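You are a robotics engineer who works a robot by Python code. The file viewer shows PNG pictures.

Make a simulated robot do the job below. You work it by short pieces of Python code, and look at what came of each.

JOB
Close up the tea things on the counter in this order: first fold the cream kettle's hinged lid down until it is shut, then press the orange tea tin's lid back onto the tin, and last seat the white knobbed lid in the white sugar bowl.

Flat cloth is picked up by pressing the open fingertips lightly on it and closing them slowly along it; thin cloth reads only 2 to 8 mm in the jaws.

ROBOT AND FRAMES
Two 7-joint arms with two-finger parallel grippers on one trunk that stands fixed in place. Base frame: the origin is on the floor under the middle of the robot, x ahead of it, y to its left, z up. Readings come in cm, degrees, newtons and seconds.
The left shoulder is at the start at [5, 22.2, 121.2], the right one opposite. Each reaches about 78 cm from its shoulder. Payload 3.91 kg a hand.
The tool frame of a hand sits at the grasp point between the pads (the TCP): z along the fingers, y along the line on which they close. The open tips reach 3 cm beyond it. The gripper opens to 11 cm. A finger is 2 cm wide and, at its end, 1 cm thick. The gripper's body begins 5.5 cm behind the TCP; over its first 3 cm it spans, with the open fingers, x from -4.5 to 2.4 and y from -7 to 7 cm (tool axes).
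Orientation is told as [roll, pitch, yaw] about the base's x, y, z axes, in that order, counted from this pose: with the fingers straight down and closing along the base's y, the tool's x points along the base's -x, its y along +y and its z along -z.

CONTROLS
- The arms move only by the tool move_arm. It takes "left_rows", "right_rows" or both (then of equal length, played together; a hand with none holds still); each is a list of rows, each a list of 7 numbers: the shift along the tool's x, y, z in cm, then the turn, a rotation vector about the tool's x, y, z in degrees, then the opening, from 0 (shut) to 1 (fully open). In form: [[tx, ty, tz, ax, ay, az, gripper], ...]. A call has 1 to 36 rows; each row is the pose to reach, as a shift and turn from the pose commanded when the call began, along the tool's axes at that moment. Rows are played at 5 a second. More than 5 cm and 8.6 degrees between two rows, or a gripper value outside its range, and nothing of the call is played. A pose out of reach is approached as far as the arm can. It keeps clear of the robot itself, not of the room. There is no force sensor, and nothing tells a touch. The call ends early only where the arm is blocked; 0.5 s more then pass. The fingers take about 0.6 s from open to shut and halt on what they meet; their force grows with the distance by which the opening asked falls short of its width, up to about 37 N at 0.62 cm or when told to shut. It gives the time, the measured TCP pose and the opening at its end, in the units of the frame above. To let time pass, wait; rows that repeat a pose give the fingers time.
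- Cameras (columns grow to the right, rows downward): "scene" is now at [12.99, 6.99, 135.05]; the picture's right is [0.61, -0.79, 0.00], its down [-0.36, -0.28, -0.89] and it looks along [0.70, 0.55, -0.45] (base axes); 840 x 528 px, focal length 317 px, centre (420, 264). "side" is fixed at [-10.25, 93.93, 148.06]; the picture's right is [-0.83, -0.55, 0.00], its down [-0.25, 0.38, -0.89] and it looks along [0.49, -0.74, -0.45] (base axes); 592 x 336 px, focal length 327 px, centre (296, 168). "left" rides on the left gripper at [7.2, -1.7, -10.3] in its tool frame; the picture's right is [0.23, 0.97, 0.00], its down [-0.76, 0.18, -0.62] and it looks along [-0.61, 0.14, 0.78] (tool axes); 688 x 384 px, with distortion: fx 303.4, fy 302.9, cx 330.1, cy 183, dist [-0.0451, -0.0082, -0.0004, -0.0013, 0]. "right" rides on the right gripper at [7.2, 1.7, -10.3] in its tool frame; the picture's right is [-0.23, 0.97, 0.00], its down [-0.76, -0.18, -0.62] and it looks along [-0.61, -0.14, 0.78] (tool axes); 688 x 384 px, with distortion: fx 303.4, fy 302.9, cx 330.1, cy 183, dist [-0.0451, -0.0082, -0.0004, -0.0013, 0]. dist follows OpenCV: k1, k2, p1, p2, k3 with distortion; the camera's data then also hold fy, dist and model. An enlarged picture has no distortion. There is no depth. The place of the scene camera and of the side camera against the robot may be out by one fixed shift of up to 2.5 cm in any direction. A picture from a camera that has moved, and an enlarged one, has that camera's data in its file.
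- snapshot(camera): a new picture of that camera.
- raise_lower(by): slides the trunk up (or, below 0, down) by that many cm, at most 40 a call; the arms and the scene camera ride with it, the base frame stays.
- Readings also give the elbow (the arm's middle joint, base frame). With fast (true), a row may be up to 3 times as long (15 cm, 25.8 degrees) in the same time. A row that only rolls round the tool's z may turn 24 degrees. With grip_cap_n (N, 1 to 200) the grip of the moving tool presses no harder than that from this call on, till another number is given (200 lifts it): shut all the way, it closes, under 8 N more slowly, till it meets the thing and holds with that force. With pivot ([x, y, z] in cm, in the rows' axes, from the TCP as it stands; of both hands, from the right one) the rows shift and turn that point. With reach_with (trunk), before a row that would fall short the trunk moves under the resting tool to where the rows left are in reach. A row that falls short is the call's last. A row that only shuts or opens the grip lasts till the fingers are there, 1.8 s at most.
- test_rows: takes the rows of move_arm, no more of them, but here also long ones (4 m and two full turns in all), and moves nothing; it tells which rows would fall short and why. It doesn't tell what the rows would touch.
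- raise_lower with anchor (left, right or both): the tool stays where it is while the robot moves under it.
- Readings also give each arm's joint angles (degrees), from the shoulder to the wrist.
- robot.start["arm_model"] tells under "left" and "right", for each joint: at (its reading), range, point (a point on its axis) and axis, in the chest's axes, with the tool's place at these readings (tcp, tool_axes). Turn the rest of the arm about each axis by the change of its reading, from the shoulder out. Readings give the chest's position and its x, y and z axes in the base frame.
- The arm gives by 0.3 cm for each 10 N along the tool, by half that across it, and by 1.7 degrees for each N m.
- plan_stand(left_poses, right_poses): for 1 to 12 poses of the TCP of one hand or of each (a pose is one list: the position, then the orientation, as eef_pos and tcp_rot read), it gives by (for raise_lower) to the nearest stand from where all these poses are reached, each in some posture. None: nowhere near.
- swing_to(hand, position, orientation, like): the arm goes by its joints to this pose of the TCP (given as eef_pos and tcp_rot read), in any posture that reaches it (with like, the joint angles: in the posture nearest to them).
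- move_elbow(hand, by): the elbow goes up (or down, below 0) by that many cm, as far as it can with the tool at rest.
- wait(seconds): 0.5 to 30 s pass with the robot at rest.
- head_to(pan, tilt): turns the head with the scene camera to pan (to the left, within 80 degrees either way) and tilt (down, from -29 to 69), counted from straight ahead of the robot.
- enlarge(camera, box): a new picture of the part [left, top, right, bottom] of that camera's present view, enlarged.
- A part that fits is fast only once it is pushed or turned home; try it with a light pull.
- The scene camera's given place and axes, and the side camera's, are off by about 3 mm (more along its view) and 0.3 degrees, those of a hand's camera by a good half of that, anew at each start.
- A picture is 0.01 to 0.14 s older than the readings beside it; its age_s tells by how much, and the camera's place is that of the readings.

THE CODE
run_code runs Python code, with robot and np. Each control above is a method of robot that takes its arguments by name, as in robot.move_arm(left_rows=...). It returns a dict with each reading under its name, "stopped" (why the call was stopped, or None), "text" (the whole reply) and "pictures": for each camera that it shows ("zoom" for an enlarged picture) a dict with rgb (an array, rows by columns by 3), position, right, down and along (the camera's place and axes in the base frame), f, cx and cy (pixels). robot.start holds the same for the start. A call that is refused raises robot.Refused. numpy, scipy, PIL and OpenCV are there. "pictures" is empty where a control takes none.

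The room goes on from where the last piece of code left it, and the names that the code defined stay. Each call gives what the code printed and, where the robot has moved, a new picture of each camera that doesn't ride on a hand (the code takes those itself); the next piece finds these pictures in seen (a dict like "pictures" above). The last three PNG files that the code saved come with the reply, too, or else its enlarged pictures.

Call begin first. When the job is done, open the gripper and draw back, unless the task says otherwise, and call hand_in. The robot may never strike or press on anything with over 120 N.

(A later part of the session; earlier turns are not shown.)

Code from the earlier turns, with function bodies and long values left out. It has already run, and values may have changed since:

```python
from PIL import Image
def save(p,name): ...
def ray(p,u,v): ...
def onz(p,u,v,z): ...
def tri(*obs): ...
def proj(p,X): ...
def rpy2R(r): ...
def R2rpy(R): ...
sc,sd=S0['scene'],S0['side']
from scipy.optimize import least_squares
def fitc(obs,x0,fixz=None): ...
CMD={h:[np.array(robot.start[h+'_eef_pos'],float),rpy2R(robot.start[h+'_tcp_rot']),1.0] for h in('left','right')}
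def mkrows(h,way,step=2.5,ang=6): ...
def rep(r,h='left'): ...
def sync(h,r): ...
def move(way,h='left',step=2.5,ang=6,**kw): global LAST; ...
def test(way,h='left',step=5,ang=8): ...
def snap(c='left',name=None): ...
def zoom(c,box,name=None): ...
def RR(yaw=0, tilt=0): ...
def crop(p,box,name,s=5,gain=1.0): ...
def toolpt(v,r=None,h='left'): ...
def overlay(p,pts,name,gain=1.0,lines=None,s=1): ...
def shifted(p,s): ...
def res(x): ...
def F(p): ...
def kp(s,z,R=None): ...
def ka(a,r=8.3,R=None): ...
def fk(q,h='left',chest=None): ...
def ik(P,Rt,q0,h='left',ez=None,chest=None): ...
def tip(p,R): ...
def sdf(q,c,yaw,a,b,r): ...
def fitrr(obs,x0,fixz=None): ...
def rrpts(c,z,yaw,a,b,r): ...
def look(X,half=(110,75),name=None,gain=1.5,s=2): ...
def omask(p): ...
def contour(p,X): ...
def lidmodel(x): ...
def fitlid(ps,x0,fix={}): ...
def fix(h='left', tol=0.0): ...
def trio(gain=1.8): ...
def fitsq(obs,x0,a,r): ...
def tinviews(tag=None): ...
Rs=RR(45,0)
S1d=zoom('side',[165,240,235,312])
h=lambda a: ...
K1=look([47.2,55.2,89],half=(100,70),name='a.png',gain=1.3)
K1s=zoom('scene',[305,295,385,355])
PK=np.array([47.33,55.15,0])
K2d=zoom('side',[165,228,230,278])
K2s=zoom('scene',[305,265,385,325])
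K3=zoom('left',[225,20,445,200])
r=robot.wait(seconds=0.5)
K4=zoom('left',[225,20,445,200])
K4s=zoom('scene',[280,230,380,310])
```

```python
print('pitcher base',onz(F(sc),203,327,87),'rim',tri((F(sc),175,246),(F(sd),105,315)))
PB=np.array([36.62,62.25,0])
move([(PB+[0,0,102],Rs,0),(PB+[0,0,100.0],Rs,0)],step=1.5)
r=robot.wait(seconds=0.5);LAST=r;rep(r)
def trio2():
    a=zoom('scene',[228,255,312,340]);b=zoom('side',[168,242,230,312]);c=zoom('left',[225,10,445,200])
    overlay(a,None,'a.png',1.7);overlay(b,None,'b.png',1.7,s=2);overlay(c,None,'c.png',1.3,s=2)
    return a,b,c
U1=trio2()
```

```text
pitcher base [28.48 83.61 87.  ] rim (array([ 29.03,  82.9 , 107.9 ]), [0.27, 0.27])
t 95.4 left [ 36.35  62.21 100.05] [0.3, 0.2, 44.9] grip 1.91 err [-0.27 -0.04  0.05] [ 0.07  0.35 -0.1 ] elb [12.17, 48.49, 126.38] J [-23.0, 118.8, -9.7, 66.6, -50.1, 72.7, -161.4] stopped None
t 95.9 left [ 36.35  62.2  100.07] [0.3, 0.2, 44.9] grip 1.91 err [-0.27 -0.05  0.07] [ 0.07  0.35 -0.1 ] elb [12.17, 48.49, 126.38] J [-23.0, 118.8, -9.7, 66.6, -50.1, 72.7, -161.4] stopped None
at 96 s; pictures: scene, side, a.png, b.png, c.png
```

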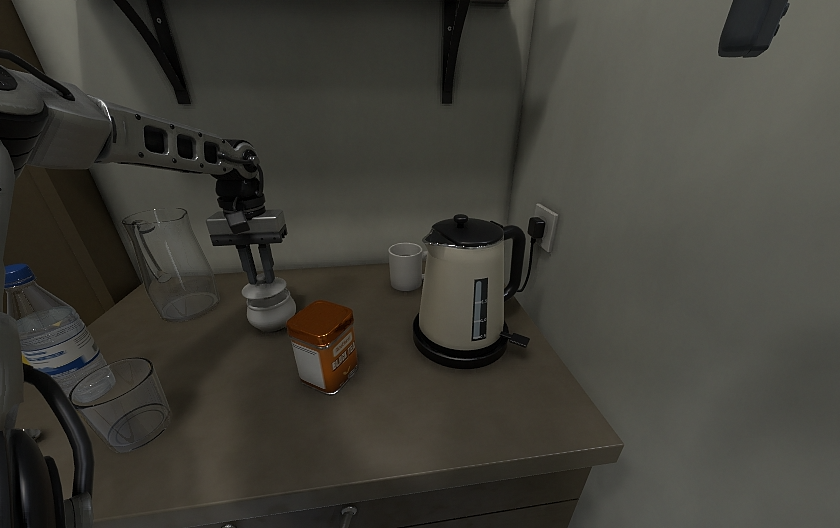

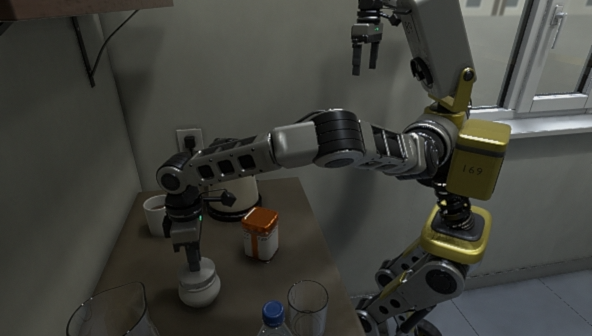

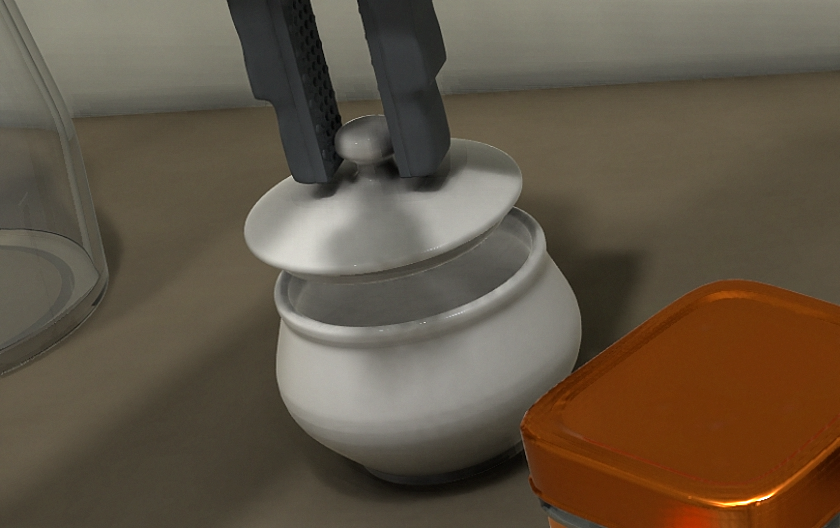

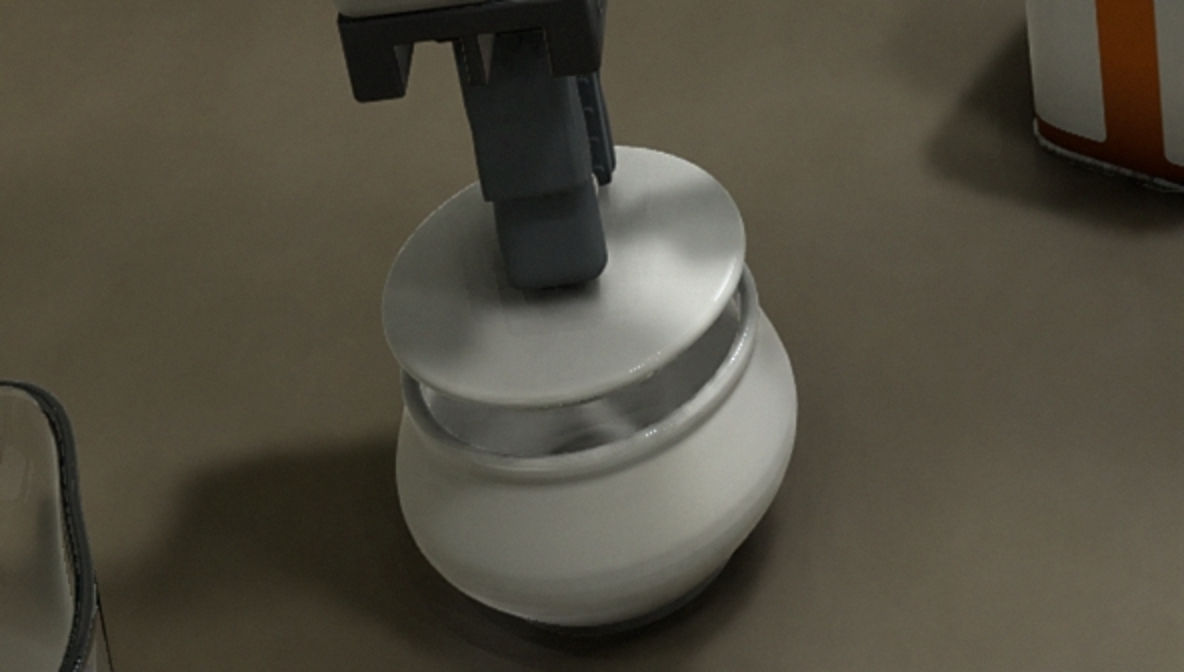

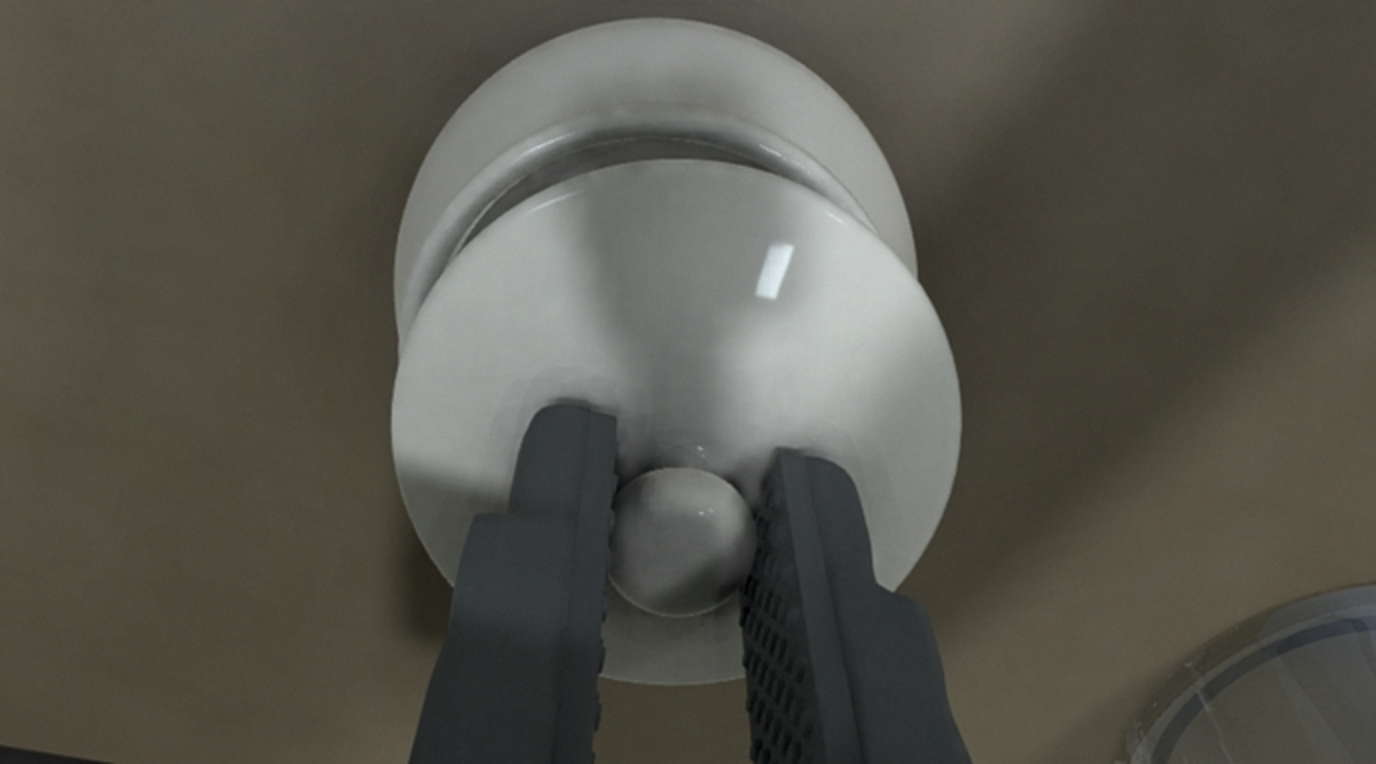

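```python
def fitR(obs,x0,R):
    f=lambda x:np.array([np.hypot(*(onz(p,*uv,x[2])[:2]-x[:2]))-R for p,pts in obs for uv in pts])
    s=least_squares(f,x0);return s.x,round(np.sqrt((s.fun**2).mean()),3)
def fitZ(obs,x0,z):
    f=lambda x:np.array([np.hypot(*(onz(p,*uv,z)[:2]-x[:2]))-x[2] for p,pts in obs for uv in pts])
    s=least_squares(f,x0);return s.x,round(np.sqrt((s.fun**2).mean()),3)
a,b,c=F(U1[0]),F(U1[1]),U1[2]
la=[(244,232),(255,205),(288,178),(455,139),(495,148),(516,165),(522,185),(505,216),(450,252),(390,271),(330,277),(280,269),(254,253)]
ba=[(274,293),(283,320),(320,343),(360,347),(420,338),(480,312),(530,275),(546,243),(535,218),(517,207)]
lb=h([(383,310),(398,258),(440,207),(475,183),(620,147),(680,159),(725,195),(745,245),(725,305),(660,370),(550,406),(460,399),(405,368)])
bb=h([(402,385),(415,430),(460,468),(530,482),(600,475),(680,438),(735,380),(757,310),(748,268)])
lc=h([(391,420),(410,320),(470,238),(560,183),(675,159),(790,182),(880,238),(940,325),(961,420),(945,510),(900,585),(670,684),(405,510)])
bic=h([(460,247),(500,198),(560,157),(650,135),(740,146),(800,174),(850,213)])
L,_=fitR([(a,la),(b,lb)],[36.4,62.2,95.4],3.94);B,_=fitR([(a,ba),(b,bb)],[36.4,62.2,93.2],3.97);print(L,B,B-L)
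for p,l,t in((a,la,ba),(b,lb,bb)):
    x1,_=fitZ([(p,l)],[36.4,62.2,4],L[2]);x2,_=fitZ([(p,t)],[36.4,62.2,4],B[2]);print(x1,x2,x2-x1)
x1=fitR([(c,lc)],[36.4,62.2,95.4],3.94)[0];x2=fitZ([(c,bic)],[36.4,62.2,3.4],x1[2]-2.3)[0];print(x1,x2,x2[:2]-x1[:2])
```

```text
[36.47 62.3  95.64] [36.64 62.14 93.2 ] [ 0.17 -0.16 -2.45]
[36.33 62.29  4.03] [36.55 62.19  4.04] [ 0.22 -0.1   0.01]
[36.64 62.31  3.95] [36.78 62.15  3.94] [ 0.13 -0.17 -0.  ]
[36.36 62.67 95.46] [36.46 62.62  3.69] [ 0.1  -0.05]
at 96 s; pictures: none, as the robot has not moved
```

```python
PB=PB+[0.17,-0.14,0]
move([(PB+[0,0,99.4],Rs,0,3)])
for z in (99.0,98.6,98.3,98.1,97.9,97.7):
    r=move([(PB+[0,0,z],Rs,0,2)])
    if r['left_eef_pos'][2]-z>0.27: break
U2=trio2()
```

```text
t 96.8 left [36.64 62.05 99.51] [0.3, 0.2, 44.9] grip 1.91 err [-0.15 -0.06  0.11] [ 0.07  0.35 -0.1 ] elb [12.35, 48.47, 126.38] J [-24.0, 118.7, -9.2, 66.9, -50.2, 71.9, -160.9] stopped None
t 97.4 left [36.74 62.02 99.11] [0.2, 0.2, 44.9] grip 1.91 err [-0.05 -0.09  0.11] [ 0.    0.28 -0.1 ] elb [12.66, 48.62, 126.12] J [-24.4, 118.4, -9.0, 67.0, -50.2, 71.5, -160.9] stopped None
t 98.1 left [36.62 62.   98.69] [0.3, 0.2, 44.9] grip 1.91 err [-0.17 -0.11  0.09] [ 0.07  0.35 -0.1 ] elb [12.9, 48.75, 125.82] J [-24.9, 118.2, -8.9, 67.1, -50.4, 71.0, -160.8] stopped None
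t 98.9 left [36.77 61.98 98.46] [0.3, 0.2, 44.9] grip 1.91 err [-0.02 -0.13  0.16] [ 0.07  0.35 -0.1 ] elb [12.84, 48.68, 125.78] J [-25.3, 118.0, -8.7, 67.1, -50.5, 70.6, -160.8] stopped None
t 99.7 left [36.65 62.11 98.08] [0.3, 0.2, 44.9] grip 1.91 err [-0.14  0.   -0.02] [ 0.07  0.35 -0.1 ] elb [12.66, 48.55, 125.66] J [-25.6, 117.8, -8.6, 67.2, -50.5, 70.3, -160.8] stopped None
t 100.4 left [36.75 62.03 97.92] [0.3, 0.2, 44.9] grip 1.91 err [-0.04 -0.08  0.02] [ 0.07  0.35 -0.1 ] elb [12.7, 48.7, 125.96] J [-25.8, 117.7, -8.5, 67.1, -50.6, 70.2, -160.8] stopped None
t 100.9 left [36.75 62.03 97.92] [0.3, 0.1, 44.9] grip 1.91 err [-0.04 -0.08  0.22] [ 0.14  0.28 -0.1 ] elb [12.7, 48.7, 125.96] J [-26.0, 117.7, -8.4, 67.0, -50.5, 70.2, -160.8] stopped None
at 101 s; pictures: scene, side, a.png, b.png, c.png
```

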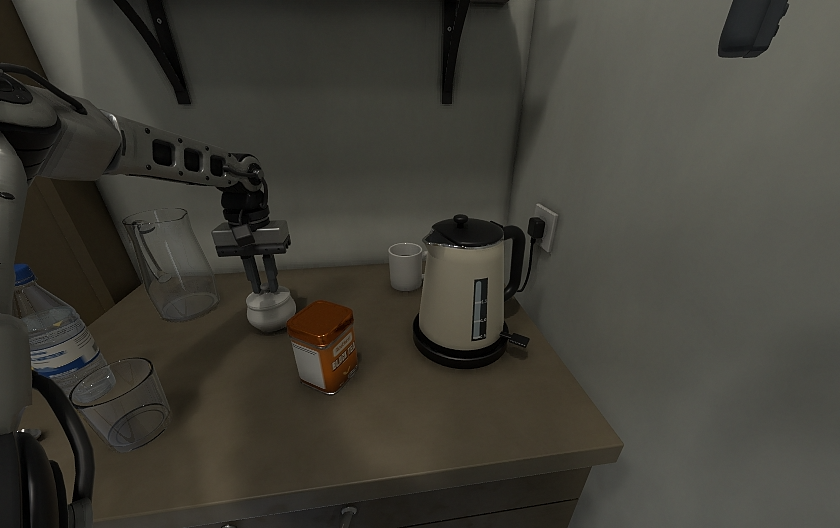

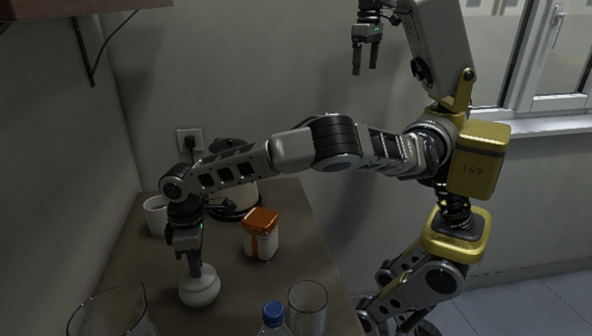

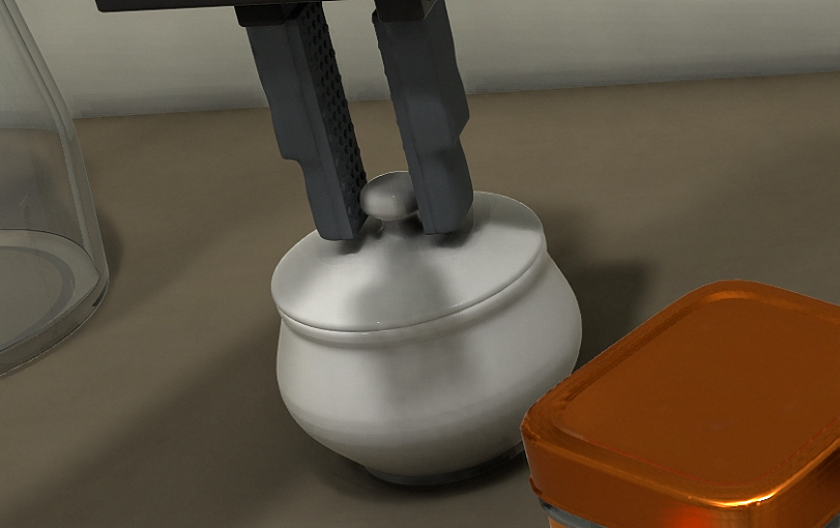

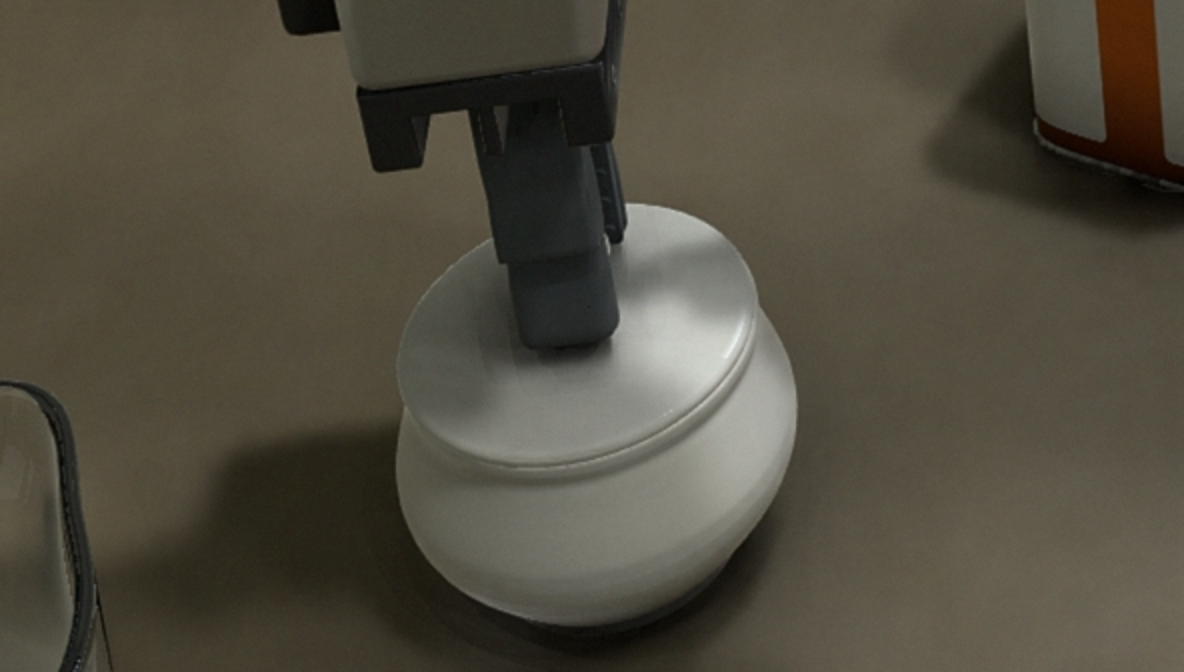

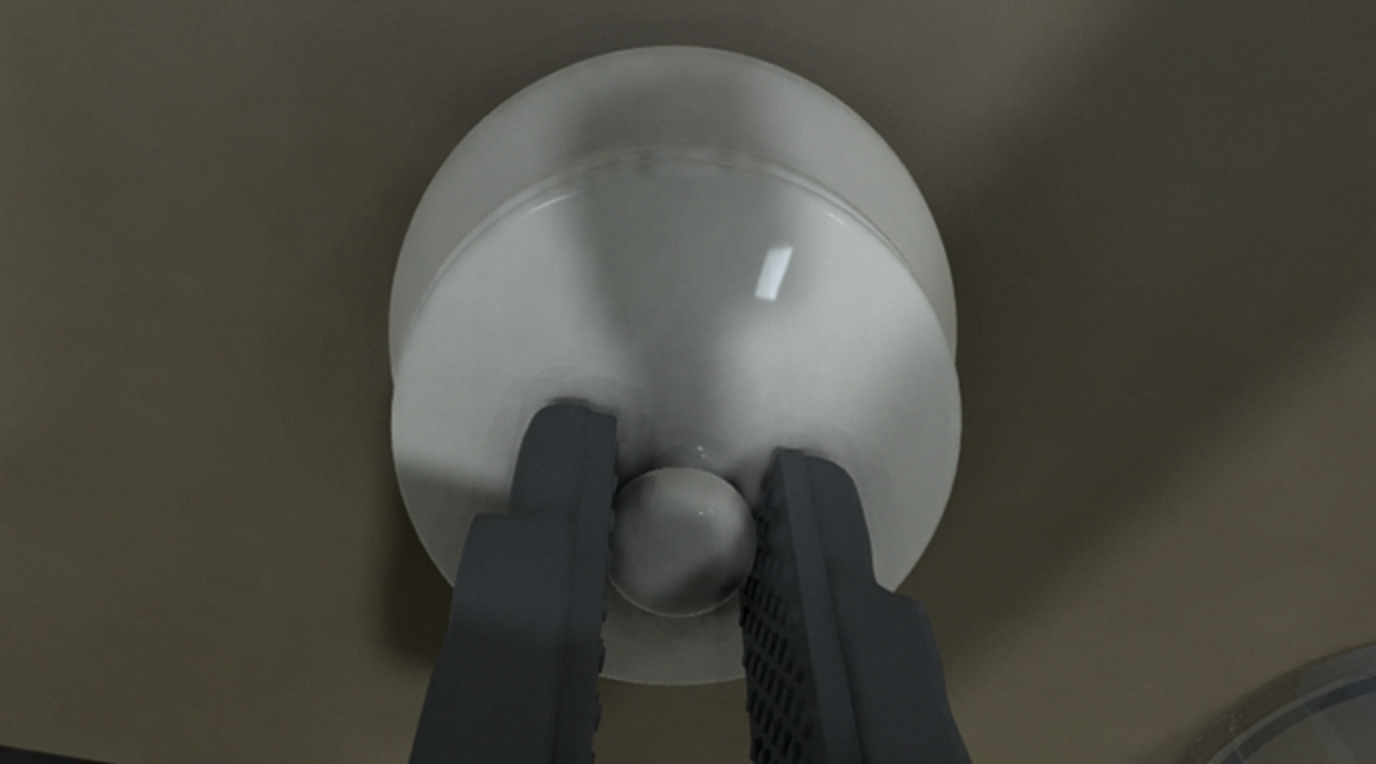

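```python
move([(PB+[0,0,97.87],Rs,0,2)])
CMD['left'][2]=0.18
move([(None,None,0.45,3),(None,None,0.45,1)])
move([(PB+[0,0,110],Rs,0.45)],step=1.8)
way=[([31,48,117],RR(30,0),1),([26,36,120],RR(15,0),1)]
test(way);move(way,grip_cap_n=200)
r=robot.raise_lower(by=7);LAST=r;sync('left',r);rep(r)
r=robot.wait(seconds=2);LAST=r
Fs=snap('scene');Fd=snap('side')
overlay(zoom('scene',[235,230,545,430]),None,'a.png',1.8)
overlay(zoom('side',[135,125,335,320]),None,'b.png',1.8,s=2)
Image.fromarray(np.clip((Fs['rgb']*0.5+sc['rgb']*0.5)*1.8,0,255).astype(np.uint8)).save('c.png')
Image.fromarray(np.clip(np.abs(Fd['rgb'].astype(int)-sd['rgb']).sum(2)*2,0,255).astype(np.uint8)).resize((1184,672)).save('c.png')
```

```text
t 101.4 left [36.75 62.03 97.92] [0.3, 0.1, 44.9] grip 1.91 err [-0.04 -0.08  0.05] [ 0.14  0.28 -0.1 ] elb [12.7, 48.7, 125.96] J [-25.9, 117.7, -8.5, 67.1, -50.6, 70.2, -160.8] stopped None
t 103.0 left [36.69 62.05 97.88] [0.3, 0.2, 44.9] grip 5.02 err [-0.1  -0.06  0.01] [ 0.07  0.35 -0.1 ] elb [12.7, 48.7, 125.96] J [-26.0, 117.6, -8.5, 67.2, -50.6, 70.0, -160.7] stopped None
t 104.8 left [ 36.69  61.99 110.11] [0.2, 0.1, 44.9] grip 5.02 err [-0.1  -0.12  0.11] [ 0.07  0.21 -0.1 ] elb [12.4, 46.1, 129.85] J [-18.7, 125.7, -7.7, 58.6, -46.3, 86.1, -164.6] stopped None
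every row is in reach
t 107.8 left [ 25.93  35.97 120.07] [0.5, 0.0, 15.1] grip 11.0 err [-0.07 -0.03  0.07] [0.48 0.13 0.1 ] elb [-1.33, 43.95, 134.17] J [23.1, 133.4, 2.8, 113.8, -41.3, 97.9, -145.9] stopped None
t 109.2 left [ 25.96  35.97 127.13] [0.2, -0.1, 15.2] grip 11.0 err [0. 0. 0.] [0. 0. 0.] elb [-1.32, 43.92, 140.41] J [23.1, 133.5, 2.9, 113.3, -41.0, 98.2, -146.0] stopped None
at 111 s; pictures: scene, side, a.png, b.png, c.png
```

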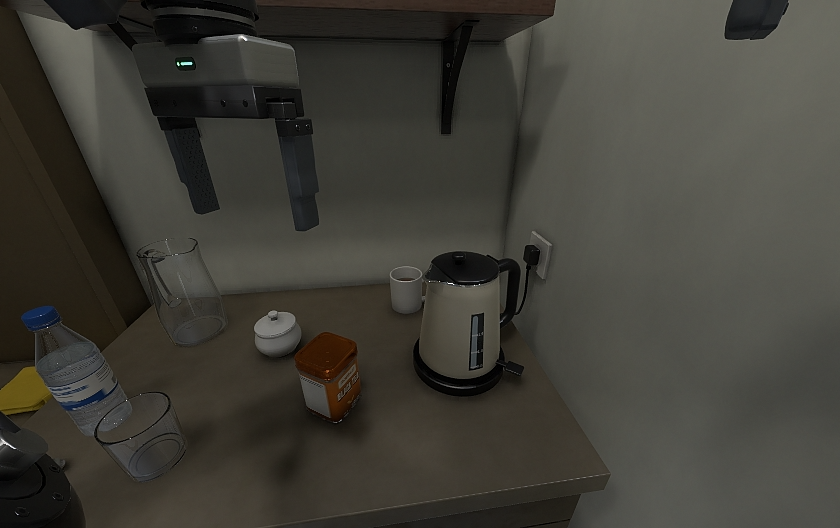

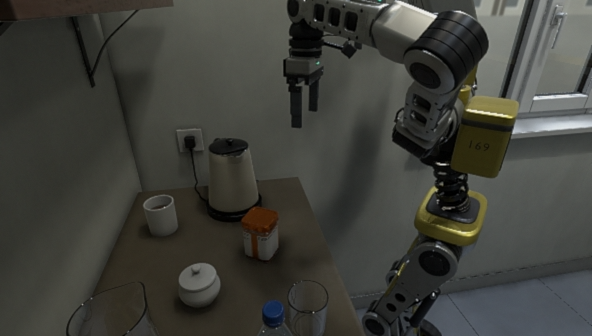

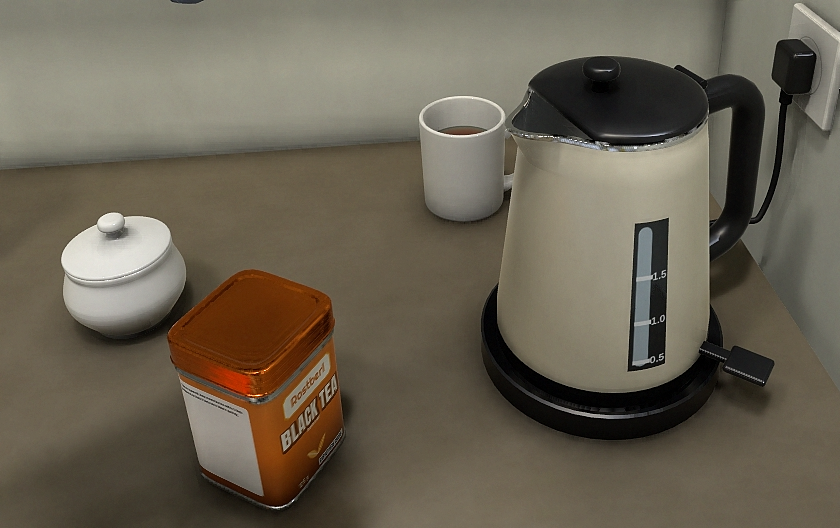

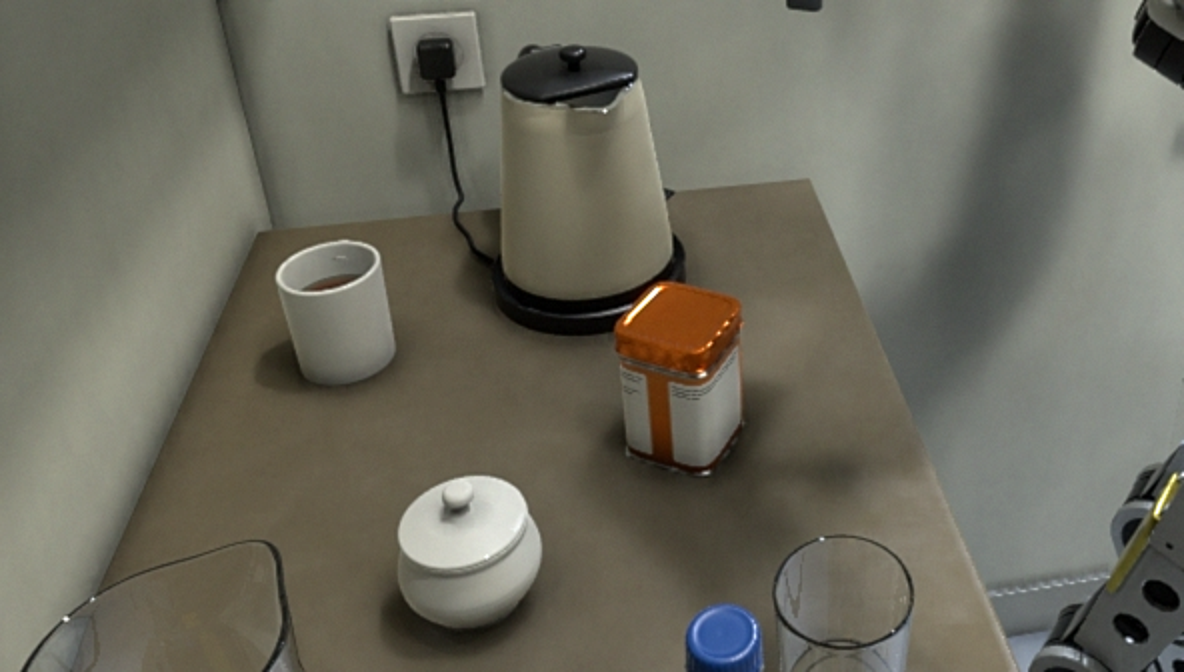

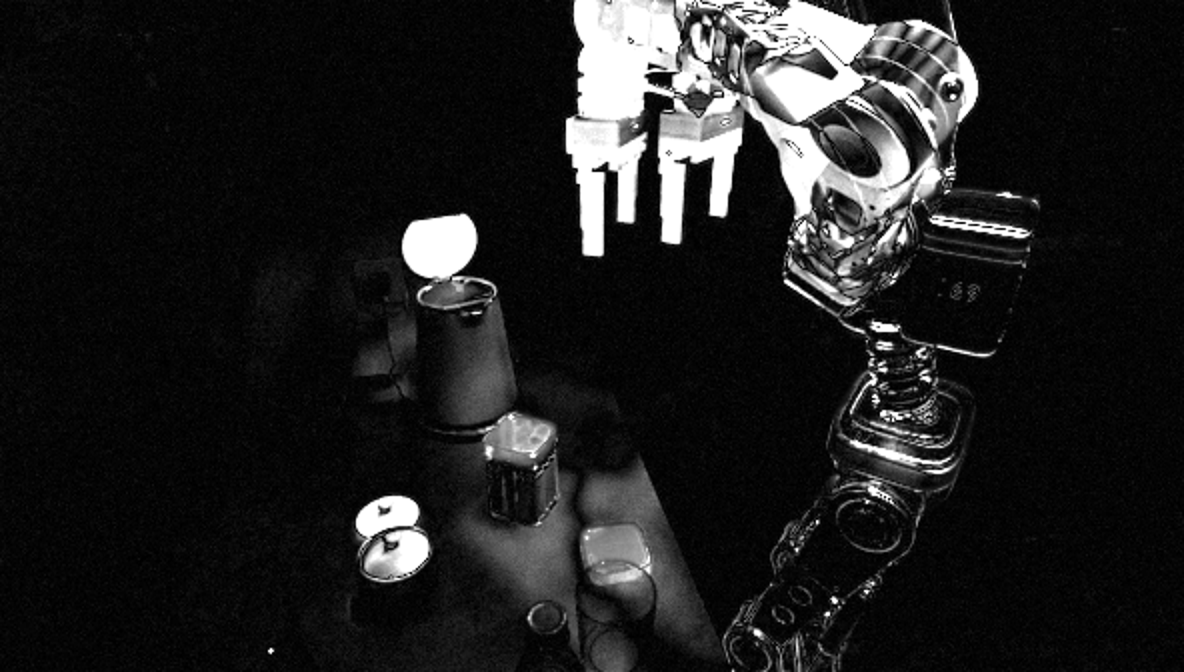

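Request:
hand_in()

```text
Handed in.
```

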